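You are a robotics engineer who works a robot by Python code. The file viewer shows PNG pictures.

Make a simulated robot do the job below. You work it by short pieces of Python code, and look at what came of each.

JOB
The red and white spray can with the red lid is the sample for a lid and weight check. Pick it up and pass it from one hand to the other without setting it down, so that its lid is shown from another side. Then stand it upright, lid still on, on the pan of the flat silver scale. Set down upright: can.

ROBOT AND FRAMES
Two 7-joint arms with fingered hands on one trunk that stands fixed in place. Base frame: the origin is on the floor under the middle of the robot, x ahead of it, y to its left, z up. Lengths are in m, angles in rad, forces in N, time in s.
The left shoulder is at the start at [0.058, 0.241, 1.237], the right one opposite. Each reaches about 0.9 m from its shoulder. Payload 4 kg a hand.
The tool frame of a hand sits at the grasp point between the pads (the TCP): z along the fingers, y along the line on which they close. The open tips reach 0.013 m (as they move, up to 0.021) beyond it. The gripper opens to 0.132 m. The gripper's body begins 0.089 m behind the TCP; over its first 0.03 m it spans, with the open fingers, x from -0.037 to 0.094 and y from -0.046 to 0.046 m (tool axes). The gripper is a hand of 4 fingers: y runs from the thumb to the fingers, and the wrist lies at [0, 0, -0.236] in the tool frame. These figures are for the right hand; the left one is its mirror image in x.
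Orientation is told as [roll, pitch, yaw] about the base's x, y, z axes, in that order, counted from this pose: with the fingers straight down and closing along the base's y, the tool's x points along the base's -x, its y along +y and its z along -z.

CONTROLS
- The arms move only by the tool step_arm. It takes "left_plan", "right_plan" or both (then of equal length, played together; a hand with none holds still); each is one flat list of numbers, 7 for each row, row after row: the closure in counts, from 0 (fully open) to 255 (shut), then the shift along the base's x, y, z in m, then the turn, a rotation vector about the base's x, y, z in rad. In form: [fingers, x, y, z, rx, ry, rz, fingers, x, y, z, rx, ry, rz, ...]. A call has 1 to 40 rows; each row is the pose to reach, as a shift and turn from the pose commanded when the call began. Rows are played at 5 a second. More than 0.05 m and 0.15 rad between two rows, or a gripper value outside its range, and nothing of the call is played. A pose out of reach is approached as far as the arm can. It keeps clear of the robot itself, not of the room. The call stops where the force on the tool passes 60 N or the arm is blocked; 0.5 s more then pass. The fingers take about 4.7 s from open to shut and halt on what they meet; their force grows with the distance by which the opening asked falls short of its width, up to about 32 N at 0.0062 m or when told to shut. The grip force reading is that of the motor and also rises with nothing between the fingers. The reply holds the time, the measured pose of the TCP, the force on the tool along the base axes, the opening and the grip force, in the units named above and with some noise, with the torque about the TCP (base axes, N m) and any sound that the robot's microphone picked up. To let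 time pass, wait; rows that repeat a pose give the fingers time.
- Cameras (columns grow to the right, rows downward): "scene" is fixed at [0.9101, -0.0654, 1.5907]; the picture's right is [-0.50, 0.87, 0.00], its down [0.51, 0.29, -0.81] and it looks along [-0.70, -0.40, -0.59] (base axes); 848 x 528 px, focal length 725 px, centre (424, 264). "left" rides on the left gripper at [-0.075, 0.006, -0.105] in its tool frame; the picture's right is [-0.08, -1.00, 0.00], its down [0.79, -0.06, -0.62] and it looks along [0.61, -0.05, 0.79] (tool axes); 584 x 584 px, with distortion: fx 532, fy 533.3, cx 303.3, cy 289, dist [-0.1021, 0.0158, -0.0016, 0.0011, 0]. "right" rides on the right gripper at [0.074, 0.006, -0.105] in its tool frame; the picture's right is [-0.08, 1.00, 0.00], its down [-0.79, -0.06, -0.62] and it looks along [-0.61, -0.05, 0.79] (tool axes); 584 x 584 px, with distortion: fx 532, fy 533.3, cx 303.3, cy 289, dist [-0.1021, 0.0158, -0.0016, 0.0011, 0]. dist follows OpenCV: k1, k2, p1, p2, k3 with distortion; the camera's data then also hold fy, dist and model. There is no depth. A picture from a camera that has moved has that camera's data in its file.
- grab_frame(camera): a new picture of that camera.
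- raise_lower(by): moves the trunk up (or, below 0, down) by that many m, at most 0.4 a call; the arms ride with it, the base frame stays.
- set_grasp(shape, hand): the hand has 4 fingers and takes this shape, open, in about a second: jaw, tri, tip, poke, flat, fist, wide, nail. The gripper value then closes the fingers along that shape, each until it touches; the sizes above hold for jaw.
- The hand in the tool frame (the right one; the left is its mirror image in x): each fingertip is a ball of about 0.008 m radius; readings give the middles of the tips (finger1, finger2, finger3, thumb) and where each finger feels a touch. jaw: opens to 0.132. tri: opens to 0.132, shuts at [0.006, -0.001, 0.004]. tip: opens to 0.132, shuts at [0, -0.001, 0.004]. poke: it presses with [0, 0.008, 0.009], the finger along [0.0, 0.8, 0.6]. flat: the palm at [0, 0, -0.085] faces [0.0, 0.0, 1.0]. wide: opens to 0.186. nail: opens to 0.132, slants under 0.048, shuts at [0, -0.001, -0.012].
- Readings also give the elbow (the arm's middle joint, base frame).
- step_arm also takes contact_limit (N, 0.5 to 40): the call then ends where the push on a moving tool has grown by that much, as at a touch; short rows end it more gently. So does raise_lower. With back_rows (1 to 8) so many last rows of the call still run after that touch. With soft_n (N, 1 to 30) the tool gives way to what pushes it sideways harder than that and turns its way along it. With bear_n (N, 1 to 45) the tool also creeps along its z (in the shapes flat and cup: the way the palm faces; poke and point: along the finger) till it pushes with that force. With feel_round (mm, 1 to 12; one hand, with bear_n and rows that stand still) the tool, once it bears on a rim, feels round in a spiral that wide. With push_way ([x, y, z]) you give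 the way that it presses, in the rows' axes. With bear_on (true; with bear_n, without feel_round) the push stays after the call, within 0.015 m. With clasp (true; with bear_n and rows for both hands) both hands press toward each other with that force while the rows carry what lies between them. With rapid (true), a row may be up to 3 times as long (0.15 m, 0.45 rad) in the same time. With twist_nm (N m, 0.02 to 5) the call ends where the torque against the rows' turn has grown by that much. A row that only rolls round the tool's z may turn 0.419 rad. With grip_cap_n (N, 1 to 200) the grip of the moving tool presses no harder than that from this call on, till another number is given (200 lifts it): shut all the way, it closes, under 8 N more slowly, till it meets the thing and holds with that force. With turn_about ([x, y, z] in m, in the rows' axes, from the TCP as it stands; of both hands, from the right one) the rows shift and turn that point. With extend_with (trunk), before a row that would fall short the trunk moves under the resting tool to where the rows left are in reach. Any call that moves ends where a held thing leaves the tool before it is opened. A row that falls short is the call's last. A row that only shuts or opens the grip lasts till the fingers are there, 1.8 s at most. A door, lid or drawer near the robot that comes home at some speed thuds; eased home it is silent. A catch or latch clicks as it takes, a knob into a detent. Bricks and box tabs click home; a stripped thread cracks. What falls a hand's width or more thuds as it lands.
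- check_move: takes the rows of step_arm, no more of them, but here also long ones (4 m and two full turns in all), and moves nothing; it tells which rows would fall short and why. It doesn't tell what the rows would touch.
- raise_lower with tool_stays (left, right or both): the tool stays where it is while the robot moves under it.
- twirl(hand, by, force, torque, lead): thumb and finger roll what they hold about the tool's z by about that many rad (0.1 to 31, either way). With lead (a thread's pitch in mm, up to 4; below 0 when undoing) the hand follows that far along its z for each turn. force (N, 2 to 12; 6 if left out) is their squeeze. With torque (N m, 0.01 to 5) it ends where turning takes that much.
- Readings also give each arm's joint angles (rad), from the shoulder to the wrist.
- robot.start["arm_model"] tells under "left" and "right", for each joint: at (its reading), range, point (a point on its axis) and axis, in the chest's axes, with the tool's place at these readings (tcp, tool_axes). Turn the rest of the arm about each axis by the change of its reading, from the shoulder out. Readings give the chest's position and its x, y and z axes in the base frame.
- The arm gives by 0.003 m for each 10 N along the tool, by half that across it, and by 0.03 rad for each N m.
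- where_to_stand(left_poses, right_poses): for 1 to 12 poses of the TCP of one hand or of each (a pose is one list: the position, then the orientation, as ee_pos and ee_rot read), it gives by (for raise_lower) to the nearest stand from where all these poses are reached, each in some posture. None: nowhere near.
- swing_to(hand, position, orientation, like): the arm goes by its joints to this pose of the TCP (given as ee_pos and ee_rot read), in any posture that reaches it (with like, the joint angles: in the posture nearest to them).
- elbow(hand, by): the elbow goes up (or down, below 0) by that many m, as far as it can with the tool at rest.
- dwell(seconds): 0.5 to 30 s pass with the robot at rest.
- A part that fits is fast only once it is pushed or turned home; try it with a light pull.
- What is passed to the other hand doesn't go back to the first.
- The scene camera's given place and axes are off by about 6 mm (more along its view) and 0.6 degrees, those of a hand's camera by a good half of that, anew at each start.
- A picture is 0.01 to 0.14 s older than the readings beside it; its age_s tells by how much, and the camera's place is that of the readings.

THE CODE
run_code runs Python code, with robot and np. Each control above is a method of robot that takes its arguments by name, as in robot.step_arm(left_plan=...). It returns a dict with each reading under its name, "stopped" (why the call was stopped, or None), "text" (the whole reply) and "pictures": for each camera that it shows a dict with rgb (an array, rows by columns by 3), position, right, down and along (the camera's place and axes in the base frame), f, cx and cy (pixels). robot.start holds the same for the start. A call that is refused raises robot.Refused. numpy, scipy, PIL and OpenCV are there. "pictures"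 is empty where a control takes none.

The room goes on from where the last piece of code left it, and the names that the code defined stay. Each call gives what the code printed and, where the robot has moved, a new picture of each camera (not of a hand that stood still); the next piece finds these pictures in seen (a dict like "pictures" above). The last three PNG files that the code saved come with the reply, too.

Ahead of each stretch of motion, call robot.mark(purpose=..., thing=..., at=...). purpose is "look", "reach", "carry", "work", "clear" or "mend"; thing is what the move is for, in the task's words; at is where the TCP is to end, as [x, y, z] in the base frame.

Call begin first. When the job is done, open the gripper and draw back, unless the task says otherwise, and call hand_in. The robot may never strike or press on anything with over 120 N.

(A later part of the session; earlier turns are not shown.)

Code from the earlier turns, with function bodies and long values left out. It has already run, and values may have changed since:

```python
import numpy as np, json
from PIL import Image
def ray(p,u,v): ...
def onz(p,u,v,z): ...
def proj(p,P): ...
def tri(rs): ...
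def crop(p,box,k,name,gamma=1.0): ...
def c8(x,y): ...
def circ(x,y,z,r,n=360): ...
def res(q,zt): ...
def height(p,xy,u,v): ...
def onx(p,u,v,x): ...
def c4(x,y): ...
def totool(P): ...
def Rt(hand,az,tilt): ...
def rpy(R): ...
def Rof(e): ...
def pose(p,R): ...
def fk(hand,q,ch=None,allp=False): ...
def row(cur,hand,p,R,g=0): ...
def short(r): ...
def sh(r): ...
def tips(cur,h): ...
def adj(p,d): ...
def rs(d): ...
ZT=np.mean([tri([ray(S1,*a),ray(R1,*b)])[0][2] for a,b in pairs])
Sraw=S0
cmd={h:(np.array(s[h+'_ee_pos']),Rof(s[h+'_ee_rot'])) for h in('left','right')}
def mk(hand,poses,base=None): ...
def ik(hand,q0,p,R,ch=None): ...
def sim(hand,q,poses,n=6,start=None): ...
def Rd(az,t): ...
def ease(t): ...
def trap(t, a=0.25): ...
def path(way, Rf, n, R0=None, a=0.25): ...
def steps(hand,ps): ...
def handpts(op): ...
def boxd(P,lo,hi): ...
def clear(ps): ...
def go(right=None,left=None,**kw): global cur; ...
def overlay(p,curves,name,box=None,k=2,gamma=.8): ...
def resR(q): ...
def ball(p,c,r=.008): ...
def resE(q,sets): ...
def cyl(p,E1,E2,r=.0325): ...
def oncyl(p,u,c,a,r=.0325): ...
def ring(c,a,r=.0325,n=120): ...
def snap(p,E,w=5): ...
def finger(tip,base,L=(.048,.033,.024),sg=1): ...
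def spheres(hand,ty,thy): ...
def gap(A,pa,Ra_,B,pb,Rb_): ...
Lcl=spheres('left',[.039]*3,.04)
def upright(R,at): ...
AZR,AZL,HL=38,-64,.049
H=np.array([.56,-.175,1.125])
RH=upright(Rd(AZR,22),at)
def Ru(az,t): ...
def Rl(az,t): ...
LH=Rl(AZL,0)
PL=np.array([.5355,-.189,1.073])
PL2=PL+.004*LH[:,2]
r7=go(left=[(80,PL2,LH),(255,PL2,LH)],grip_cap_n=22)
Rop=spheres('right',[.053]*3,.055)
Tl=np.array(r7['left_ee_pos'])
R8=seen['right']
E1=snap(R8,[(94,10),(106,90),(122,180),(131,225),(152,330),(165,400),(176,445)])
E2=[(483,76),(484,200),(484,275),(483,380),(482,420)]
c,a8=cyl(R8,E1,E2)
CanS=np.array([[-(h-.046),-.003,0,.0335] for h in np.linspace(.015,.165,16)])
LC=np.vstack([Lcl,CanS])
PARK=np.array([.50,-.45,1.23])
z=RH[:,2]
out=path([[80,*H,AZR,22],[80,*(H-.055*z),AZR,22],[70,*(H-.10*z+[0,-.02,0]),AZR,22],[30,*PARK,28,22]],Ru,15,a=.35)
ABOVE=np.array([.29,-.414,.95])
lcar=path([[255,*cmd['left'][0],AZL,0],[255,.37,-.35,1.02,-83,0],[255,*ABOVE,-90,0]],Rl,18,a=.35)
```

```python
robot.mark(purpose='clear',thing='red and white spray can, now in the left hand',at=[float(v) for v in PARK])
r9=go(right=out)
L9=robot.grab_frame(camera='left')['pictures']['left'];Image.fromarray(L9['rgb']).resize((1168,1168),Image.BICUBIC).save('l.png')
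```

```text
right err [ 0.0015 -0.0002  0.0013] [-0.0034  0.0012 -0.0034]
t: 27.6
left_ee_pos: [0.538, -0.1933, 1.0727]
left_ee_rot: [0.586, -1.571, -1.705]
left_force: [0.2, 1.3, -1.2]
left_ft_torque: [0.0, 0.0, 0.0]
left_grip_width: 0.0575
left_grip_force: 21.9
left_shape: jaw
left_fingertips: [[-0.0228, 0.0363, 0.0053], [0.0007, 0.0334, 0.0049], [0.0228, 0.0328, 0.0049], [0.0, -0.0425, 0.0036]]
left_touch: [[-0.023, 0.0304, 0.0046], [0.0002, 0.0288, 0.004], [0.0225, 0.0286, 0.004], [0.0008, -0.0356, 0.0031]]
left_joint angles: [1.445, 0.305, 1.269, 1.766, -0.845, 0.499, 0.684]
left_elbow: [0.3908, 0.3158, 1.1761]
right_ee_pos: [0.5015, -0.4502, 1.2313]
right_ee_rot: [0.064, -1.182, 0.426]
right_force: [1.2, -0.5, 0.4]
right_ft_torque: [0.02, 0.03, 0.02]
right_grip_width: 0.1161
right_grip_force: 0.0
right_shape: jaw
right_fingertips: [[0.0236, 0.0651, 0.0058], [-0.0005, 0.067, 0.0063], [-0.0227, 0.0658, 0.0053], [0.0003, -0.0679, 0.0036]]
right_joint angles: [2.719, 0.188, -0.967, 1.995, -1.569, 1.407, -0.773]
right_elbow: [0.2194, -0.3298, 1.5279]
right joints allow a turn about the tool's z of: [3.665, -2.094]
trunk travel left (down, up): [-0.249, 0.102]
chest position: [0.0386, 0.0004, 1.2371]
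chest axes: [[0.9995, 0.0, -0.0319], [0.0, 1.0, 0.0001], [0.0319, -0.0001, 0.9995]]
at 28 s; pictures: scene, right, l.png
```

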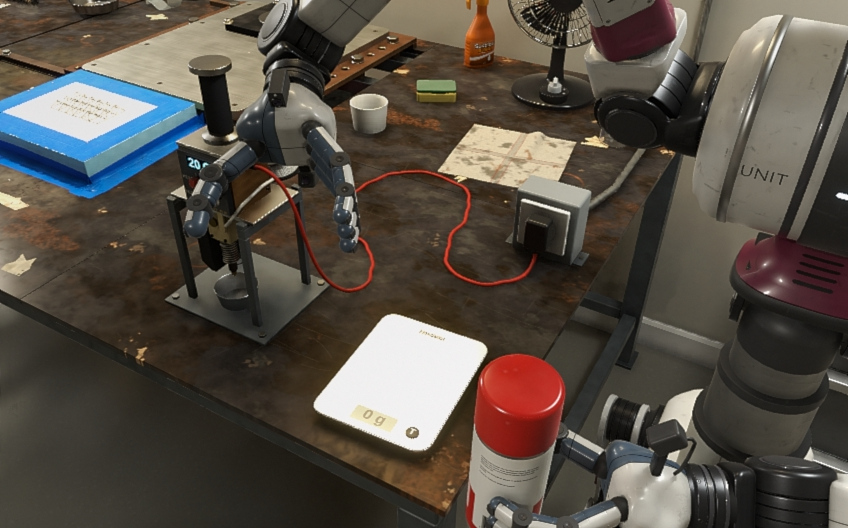

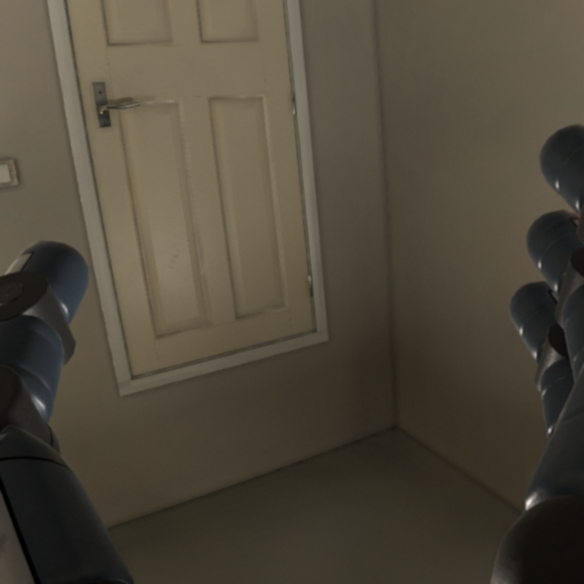

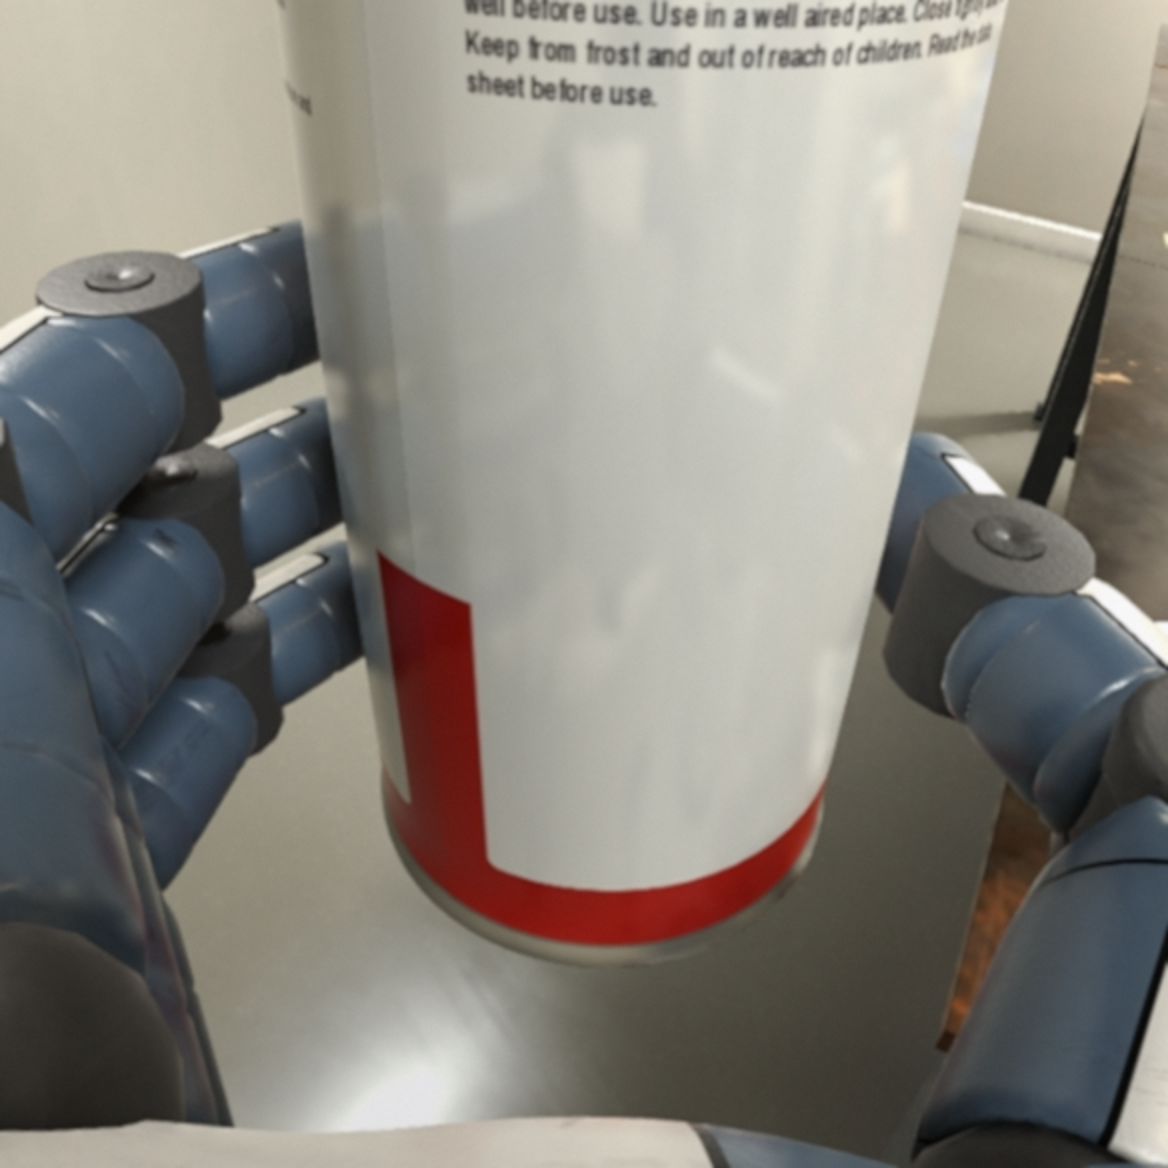

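```python
EL1=snap(L9,[(139,10),(144,55),(150,100),(160,170),(171,240),(179,300),(188,360)],3);EL2=snap(L9,[(499,10),(490,60),(478,120),(464,180),(447,250),(430,320),(416,375)],3)
c,a9=cyl(L9,EL1,EL2);print('left cam axis',a9)
aw=.5*a8+.25*a9+.25*np.array([.036,.017,1]);aw/=np.linalg.norm(aw);al=aw@LH
LPu=upright(Rl(-89,0),al);Kl=Rl(-89,0).T@LPu
def Rlu(az,t): return Rl(az,t)@Kl
ABOVE=np.array([.29,-.413,.947]);SET=ABOVE-[0,0,.022]
lcar=path([[255,*cmd['left'][0],AZL,0],[255,.36,-.355,1.01,-83,0],[255,*ABOVE,-89,0]],Rlu,18,cmd['left'][1],a=.35)
ck=robot.check_move(left_plan=mk('left',lcar+[(255,ABOVE-[0,0,d],LPu) for d in(.01,.02,.03,.035)]));print(aw,ck['text'])
if 'every row' in ck['text']:
    robot.mark(purpose='carry',thing='red and white spray can, onto the pan of the scale',at=[float(v) for v in SET])
    r10=go(left=lcar)
```

```text
left cam axis [0.0368 0.011  0.9993]
[0.0334 0.015  0.9993] every row is in reach
left fingertips at the last pose, as now bent (base frame): [[0.324, -0.418, 0.937], [0.323, -0.418, 0.914], [0.323, -0.419, 0.891], [0.247, -0.418, 0.911]]
left err [-0.0003 -0.001   0.    ] [-0.0056 -0.0027 -0.0009]
t: 32.0
left_ee_pos: [0.2897, -0.414, 0.947]
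left_ee_rot: [1.744, -1.531, 2.985]
left_force: [0.3, -0.6, -0.2]
left_ft_torque: [-0.03, 0.01, 0.0]
left_grip_width: 0.0574
left_grip_force: 22.2
left_shape: jaw
left_fingertips: [[-0.0228, 0.0363, 0.0053], [0.0007, 0.0334, 0.0049], [0.0228, 0.0328, 0.0049], [0.0, -0.0425, 0.0036]]
left_touch: [[-0.0232, 0.0296, 0.0033], [0.0005, 0.0287, 0.0046], [0.0232, 0.0276, 0.0043], [0.0002, -0.0348, 0.0025]]
left_joint angles: [0.62, -0.22, 1.655, 1.321, -1.183, -0.07, 0.145]
left_elbow: [0.2412, 0.1369, 0.9642]
right_ee_pos: [0.5014, -0.4504, 1.2314]
right_ee_rot: [0.064, -1.182, 0.426]
right_force: [0.2, 0.9, -0.1]
right_ft_torque: [0.01, -0.01, 0.0]
right_grip_width: 0.1161
right_grip_force: 0.0
right_shape: jaw
right_fingertips: [[0.0236, 0.0651, 0.0058], [-0.0005, 0.067, 0.0063], [-0.0227, 0.0658, 0.0053], [0.0003, -0.0679, 0.0036]]
right_joint angles: [2.719, 0.188, -0.967, 1.995, -1.569, 1.407, -0.773]
right_elbow: [0.2201, -0.33, 1.5267]
left joints allow a turn about the tool's z of: [1.396, -5.236]
trunk travel left (down, up): [-0.249, 0.102]
chest position: [0.0384, 0.0003, 1.2369]
chest axes: [[0.9995, 0.0, -0.0318], [0.0, 1.0, 0.0002], [0.0318, -0.0002, 0.9995]]
at 32 s; pictures: scene, left
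```

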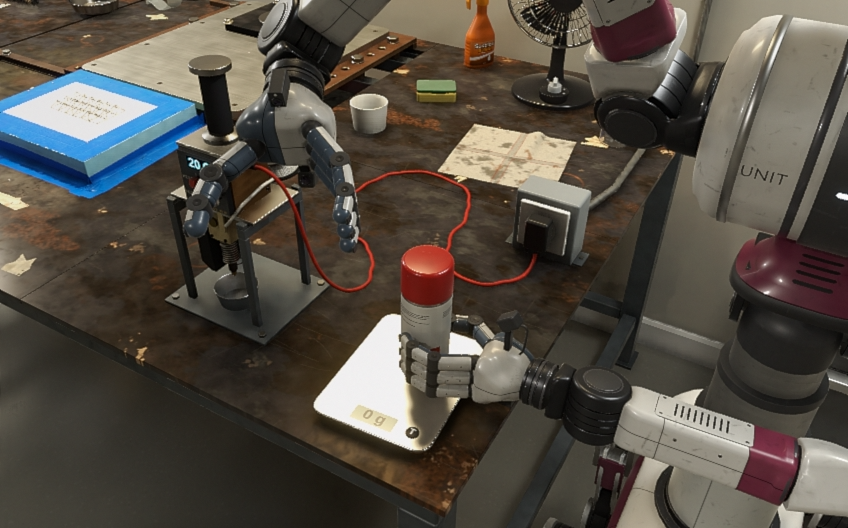

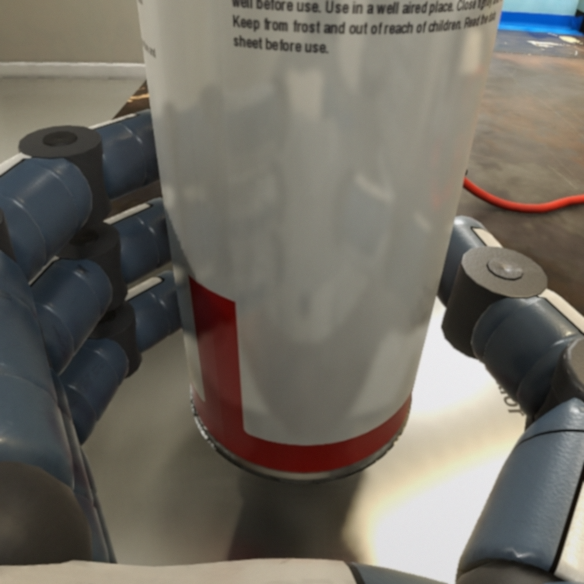

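```python
ds=[.004,.008,.012,.015]+list(np.arange(.0162,.0325,.0012))
dn=[(255,ABOVE-[0,0,d],LPu) for d in ds]
print(short(robot.check_move(left_plan=mk('left',dn))))
r11=go(left=dn,contact_limit=3.5)
```

```text
every row is in reach
left err [-0.0012 -0.0018  0.0105] [-0.0058 -0.0067 -0.0039]
t: 36.0
left_ee_pos: [0.2888, -0.4148, 0.9257]
left_ee_rot: [1.734, -1.527, 2.992]
left_force: [-1.3, 0.2, 0.7]
left_ft_torque: [0.07, -0.03, 0.02]
left_grip_width: 0.0574
left_grip_force: 22.0
left_shape: jaw
left_fingertips: [[-0.0228, 0.0363, 0.0053], [0.0007, 0.0334, 0.0049], [0.0228, 0.0328, 0.0049], [0.0, -0.0425, 0.0036]]
left_touch: [[-0.023, 0.0299, 0.0048], [-0.0001, 0.0296, 0.0033], [0.0233, 0.0282, 0.0037], [-0.0002, -0.0349, 0.0031]]
left_joint angles: [0.6, -0.23, 1.641, 1.246, -0.517, -0.105, -0.545]
left_elbow: [0.2365, 0.1337, 0.9652]
right_ee_pos: [0.5011, -0.4501, 1.2315]
right_ee_rot: [0.064, -1.182, 0.426]
right_force: [0.7, -0.3, 0.6]
right_ft_torque: [-0.01, -0.01, -0.01]
right_grip_width: 0.1161
right_grip_force: 0.1
right_shape: jaw
right_fingertips: [[0.0236, 0.0651, 0.0058], [-0.0005, 0.067, 0.0063], [-0.0227, 0.0658, 0.0053], [0.0003, -0.0679, 0.0036]]
right_joint angles: [2.719, 0.19, -0.965, 1.995, -1.569, 1.407, -0.775]
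right_elbow: [0.218, -0.3305, 1.5288]
left joints allow a turn about the tool's z of: [0.698, -3.491]
trunk travel left (down, up): [-0.25, 0.102]
chest position: [0.0381, 0.0006, 1.2372]
chest axes: [[0.9995, 0.0, -0.0313], [0.0, 1.0, -0.0001], [0.0313, 0.0001, 0.9995]]
stopped in row 14 (left hand): the force on the tool changed by as much as was asked; the commanded pose now lies on the row's line, as far along as the tool got
at 36 s; pictures: scene, left
```

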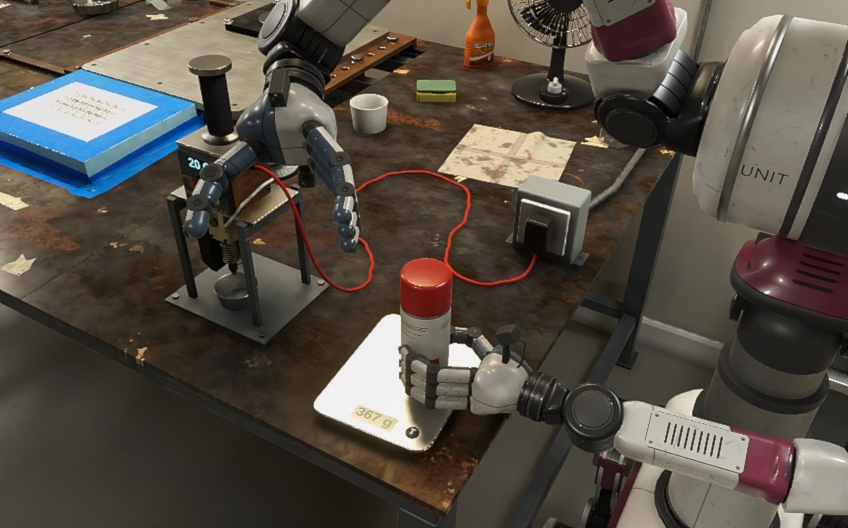

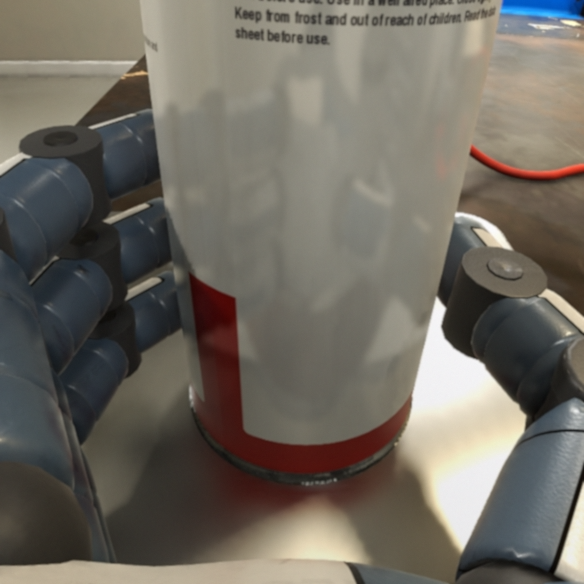

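```python
END=np.array([.35,-.24,1.02])
robot.mark(purpose='clear',thing='red and white spray can, standing on the scale',at=[float(v) for v in END])
r12=go(left=[(55,*cmd['left'])])
```

```text
left err [0.0021 0.0007 0.0008] [ 0.0079  0.0045 -0.0017]
t: 37.5
left_ee_pos: [0.2909, -0.4141, 0.9265]
left_ee_rot: [1.55, -1.532, -3.109]
left_force: [0.4, 0.8, 0.1]
left_mean force: [-0.56, -0.13, 0.02]
left_ft_torque: [0.01, -0.02, 0.02]
left_grip_width: 0.1028
left_grip_force: 0.1
left_shape: jaw
left_fingertips: [[-0.0231, 0.0593, 0.0061], [-0.0001, 0.0601, 0.006], [0.0233, 0.0599, 0.0054], [0.0, -0.0605, 0.0044]]
left_joint angles: [0.614, -0.227, 1.63, 1.253, -0.51, -0.094, -0.531]
left_elbow: [0.2383, 0.1335, 0.9642]
right_ee_pos: [0.5013, -0.4502, 1.2315]
right_ee_rot: [0.064, -1.183, 0.429]
right_force: [-0.5, 0.3, -1.1]
right_mean force: [-0.04, 0.11, 0.08]
right_ft_torque: [0.01, 0.02, -0.01]
right_grip_width: 0.1161
right_grip_force: 0.1
right_shape: jaw
right_fingertips: [[0.0236, 0.0651, 0.0058], [-0.0005, 0.067, 0.0063], [-0.0227, 0.0658, 0.0053], [0.0003, -0.0679, 0.0036]]
right_joint angles: [2.719, 0.19, -0.965, 1.995, -1.569, 1.407, -0.775]
right_elbow: [0.2194, -0.3302, 1.5291]
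left joints allow a turn about the tool's z of: [0.698, -3.491]
trunk travel left (down, up): [-0.25, 0.102]
chest position: [0.0383, 0.0005, 1.2372]
chest axes: [[0.9995, 0.0, -0.0315], [0.0, 1.0, 0.0], [0.0315, 0.0, 0.9995]]
at 38 s; pictures: scene, left
```

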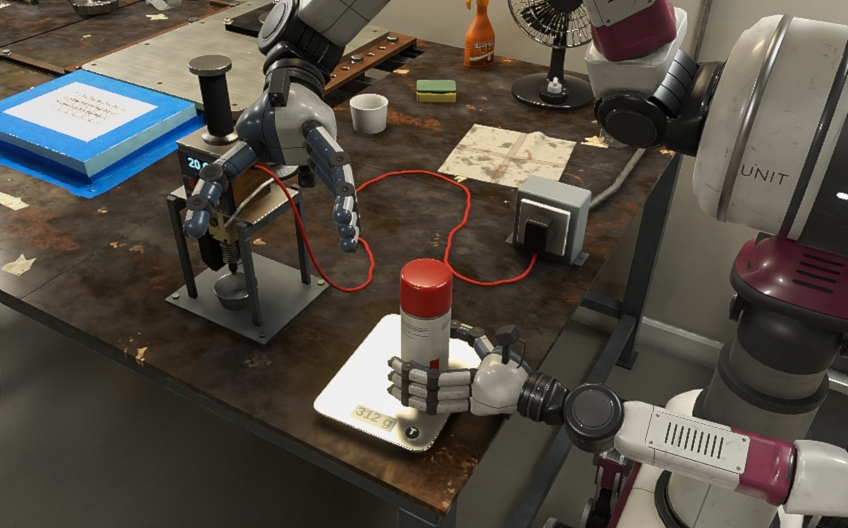

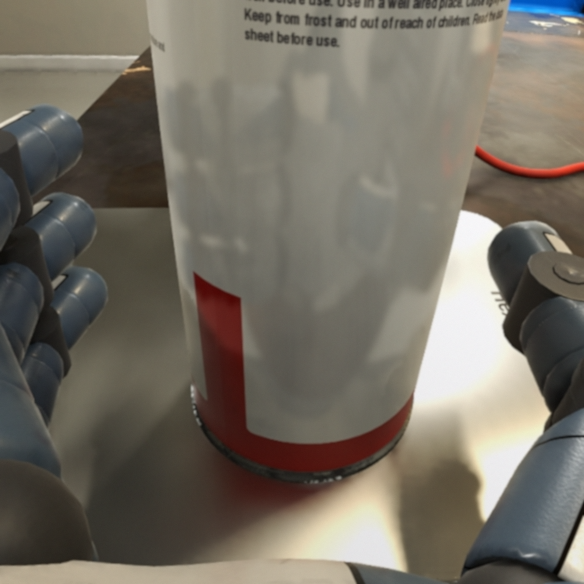

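```python
p0=cmd['left'][0];END=np.array([.32,-.24,1.01])
back=path([[55,*p0,-89,0],[25,*(p0+[0,.07,.025]),-89,0],[0,*END,-85,0]],Rlu,12,cmd['left'][1],a=.4)
ck=robot.check_move(left_plan=mk('left',back));print(short(ck))
if 'every row' in ck['text']:
    robot.mark(purpose='clear',thing='red and white spray can, standing on the scale',at=[float(v) for v in END])
    r13=go(left=back)
    Sf=robot.grab_frame(camera='scene')['pictures']['scene']
    crop(Sf,(290,240,530,470),5,'final.png')
    Image.fromarray(np.clip(np.abs(Sf['rgb'].astype(int)-Sraw['rgb'])*3,0,255).astype(np.uint8)).save('diff.png')
```

```text
every row is in reach
left err [-0.0019 -0.     -0.0011] [ 0.0074  0.0051 -0.0013]
t: 40.2
left_ee_pos: [0.3181, -0.24, 1.0089]
left_ee_rot: [1.368, -1.538, -2.853]
left_force: [-0.6, 0.2, 0.4]
left_ft_torque: [-0.01, -0.02, -0.03]
left_grip_width: 0.1309
left_grip_force: 0.2
left_shape: jaw
left_fingertips: [[-0.023, 0.0743, 0.0062], [0.0001, 0.0749, 0.0054], [0.0234, 0.0737, 0.0046], [0.0, -0.075, 0.0021]]
left_joint angles: [0.862, 0.302, 1.553, 1.986, -0.372, 0.195, -0.408]
left_elbow: [0.305, 0.3158, 1.0105]
right_ee_pos: [0.5013, -0.4502, 1.2314]
right_ee_rot: [0.066, -1.183, 0.427]
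right_force: [0.3, 0.2, 0.2]
right_ft_torque: [0.01, -0.02, 0.01]
right_grip_width: 0.1161
right_grip_force: 0.1
right_shape: jaw
right_fingertips: [[0.0236, 0.0651, 0.0058], [-0.0005, 0.067, 0.0063], [-0.0227, 0.0658, 0.0053], [0.0003, -0.0679, 0.0036]]
right_joint angles: [2.719, 0.19, -0.965, 1.995, -1.569, 1.407, -0.775]
right_elbow: [0.2221, -0.3305, 1.5274]
left joints allow a turn about the tool's z of: [4.014, -5.585]
trunk travel left (down, up): [-0.25, 0.102]
chest position: [0.0383, 0.0005, 1.2372]
chest axes: [[0.9995, 0.0, -0.0315], [0.0, 1.0, 0.0], [0.0315, 0.0, 0.9995]]
at 40 s; pictures: scene, left, final.png, diff.png
```

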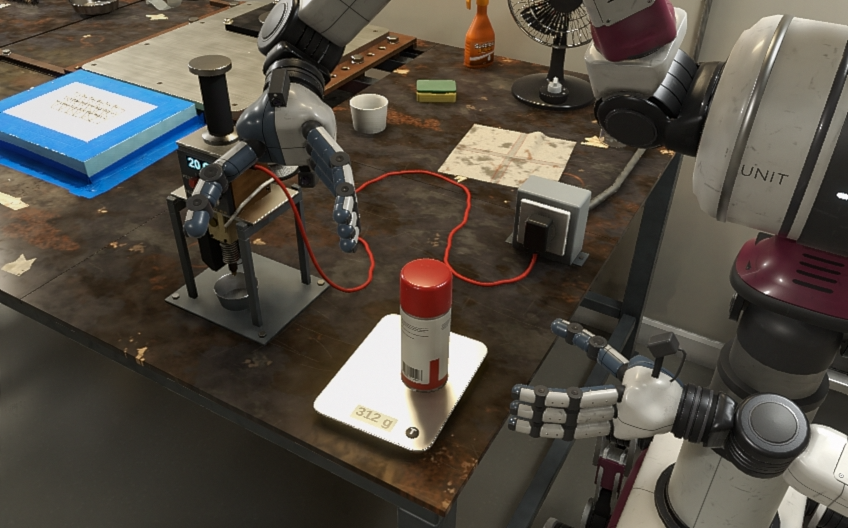

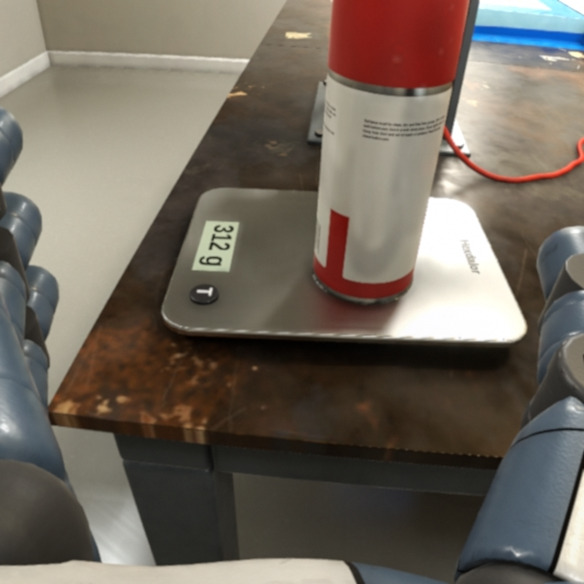

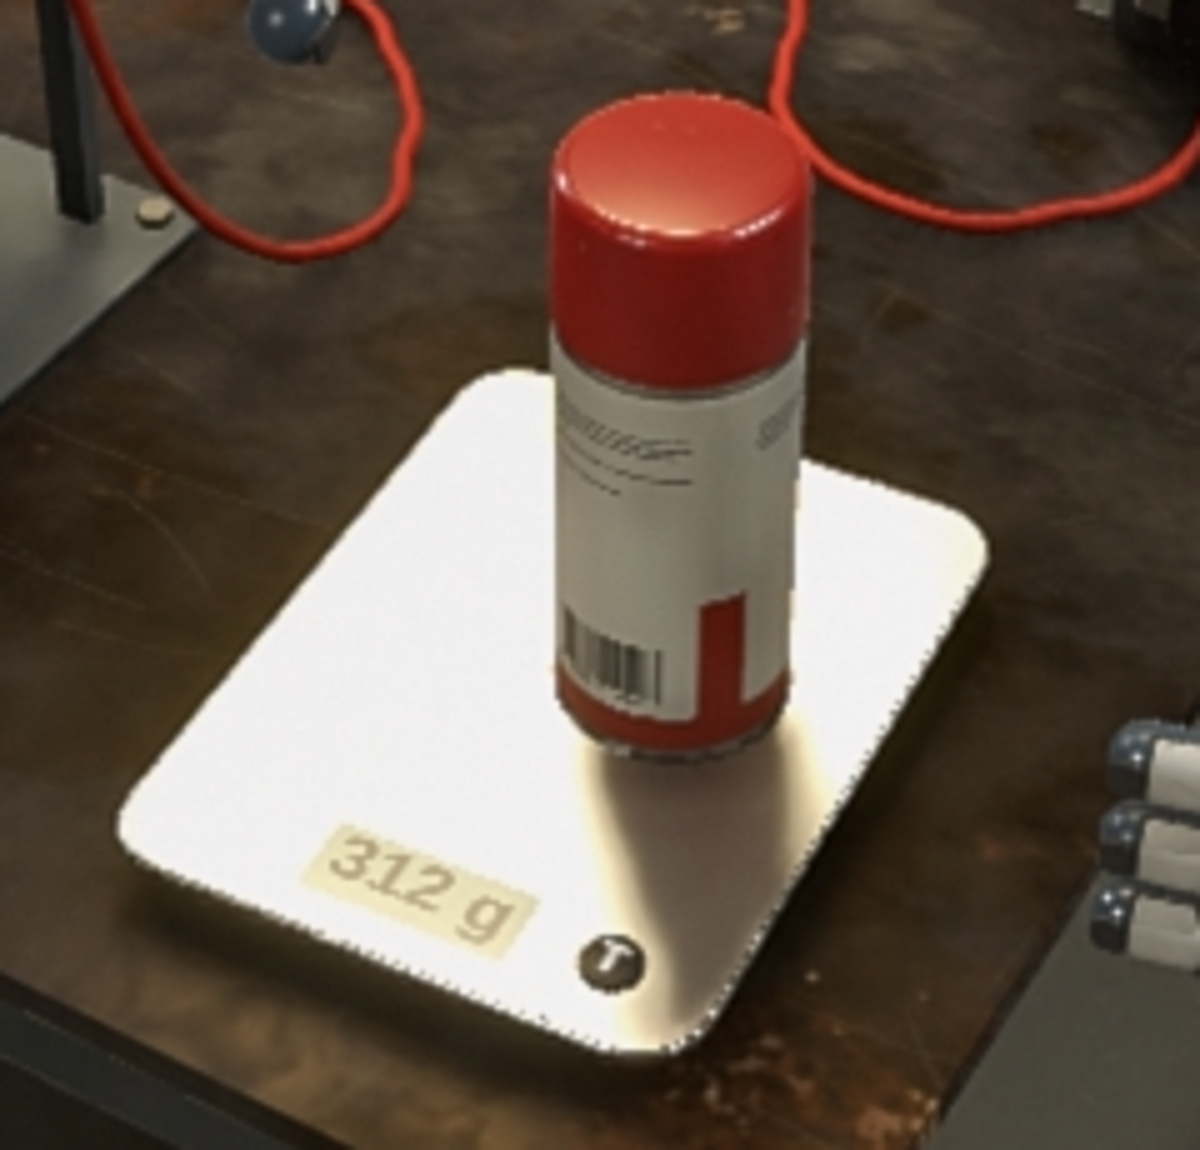

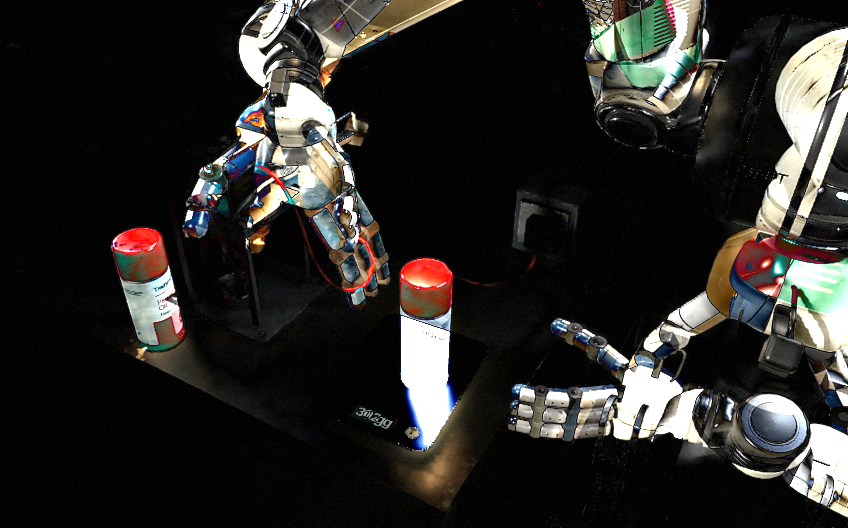

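Request:
hand_in()

```text
Handed in.
```

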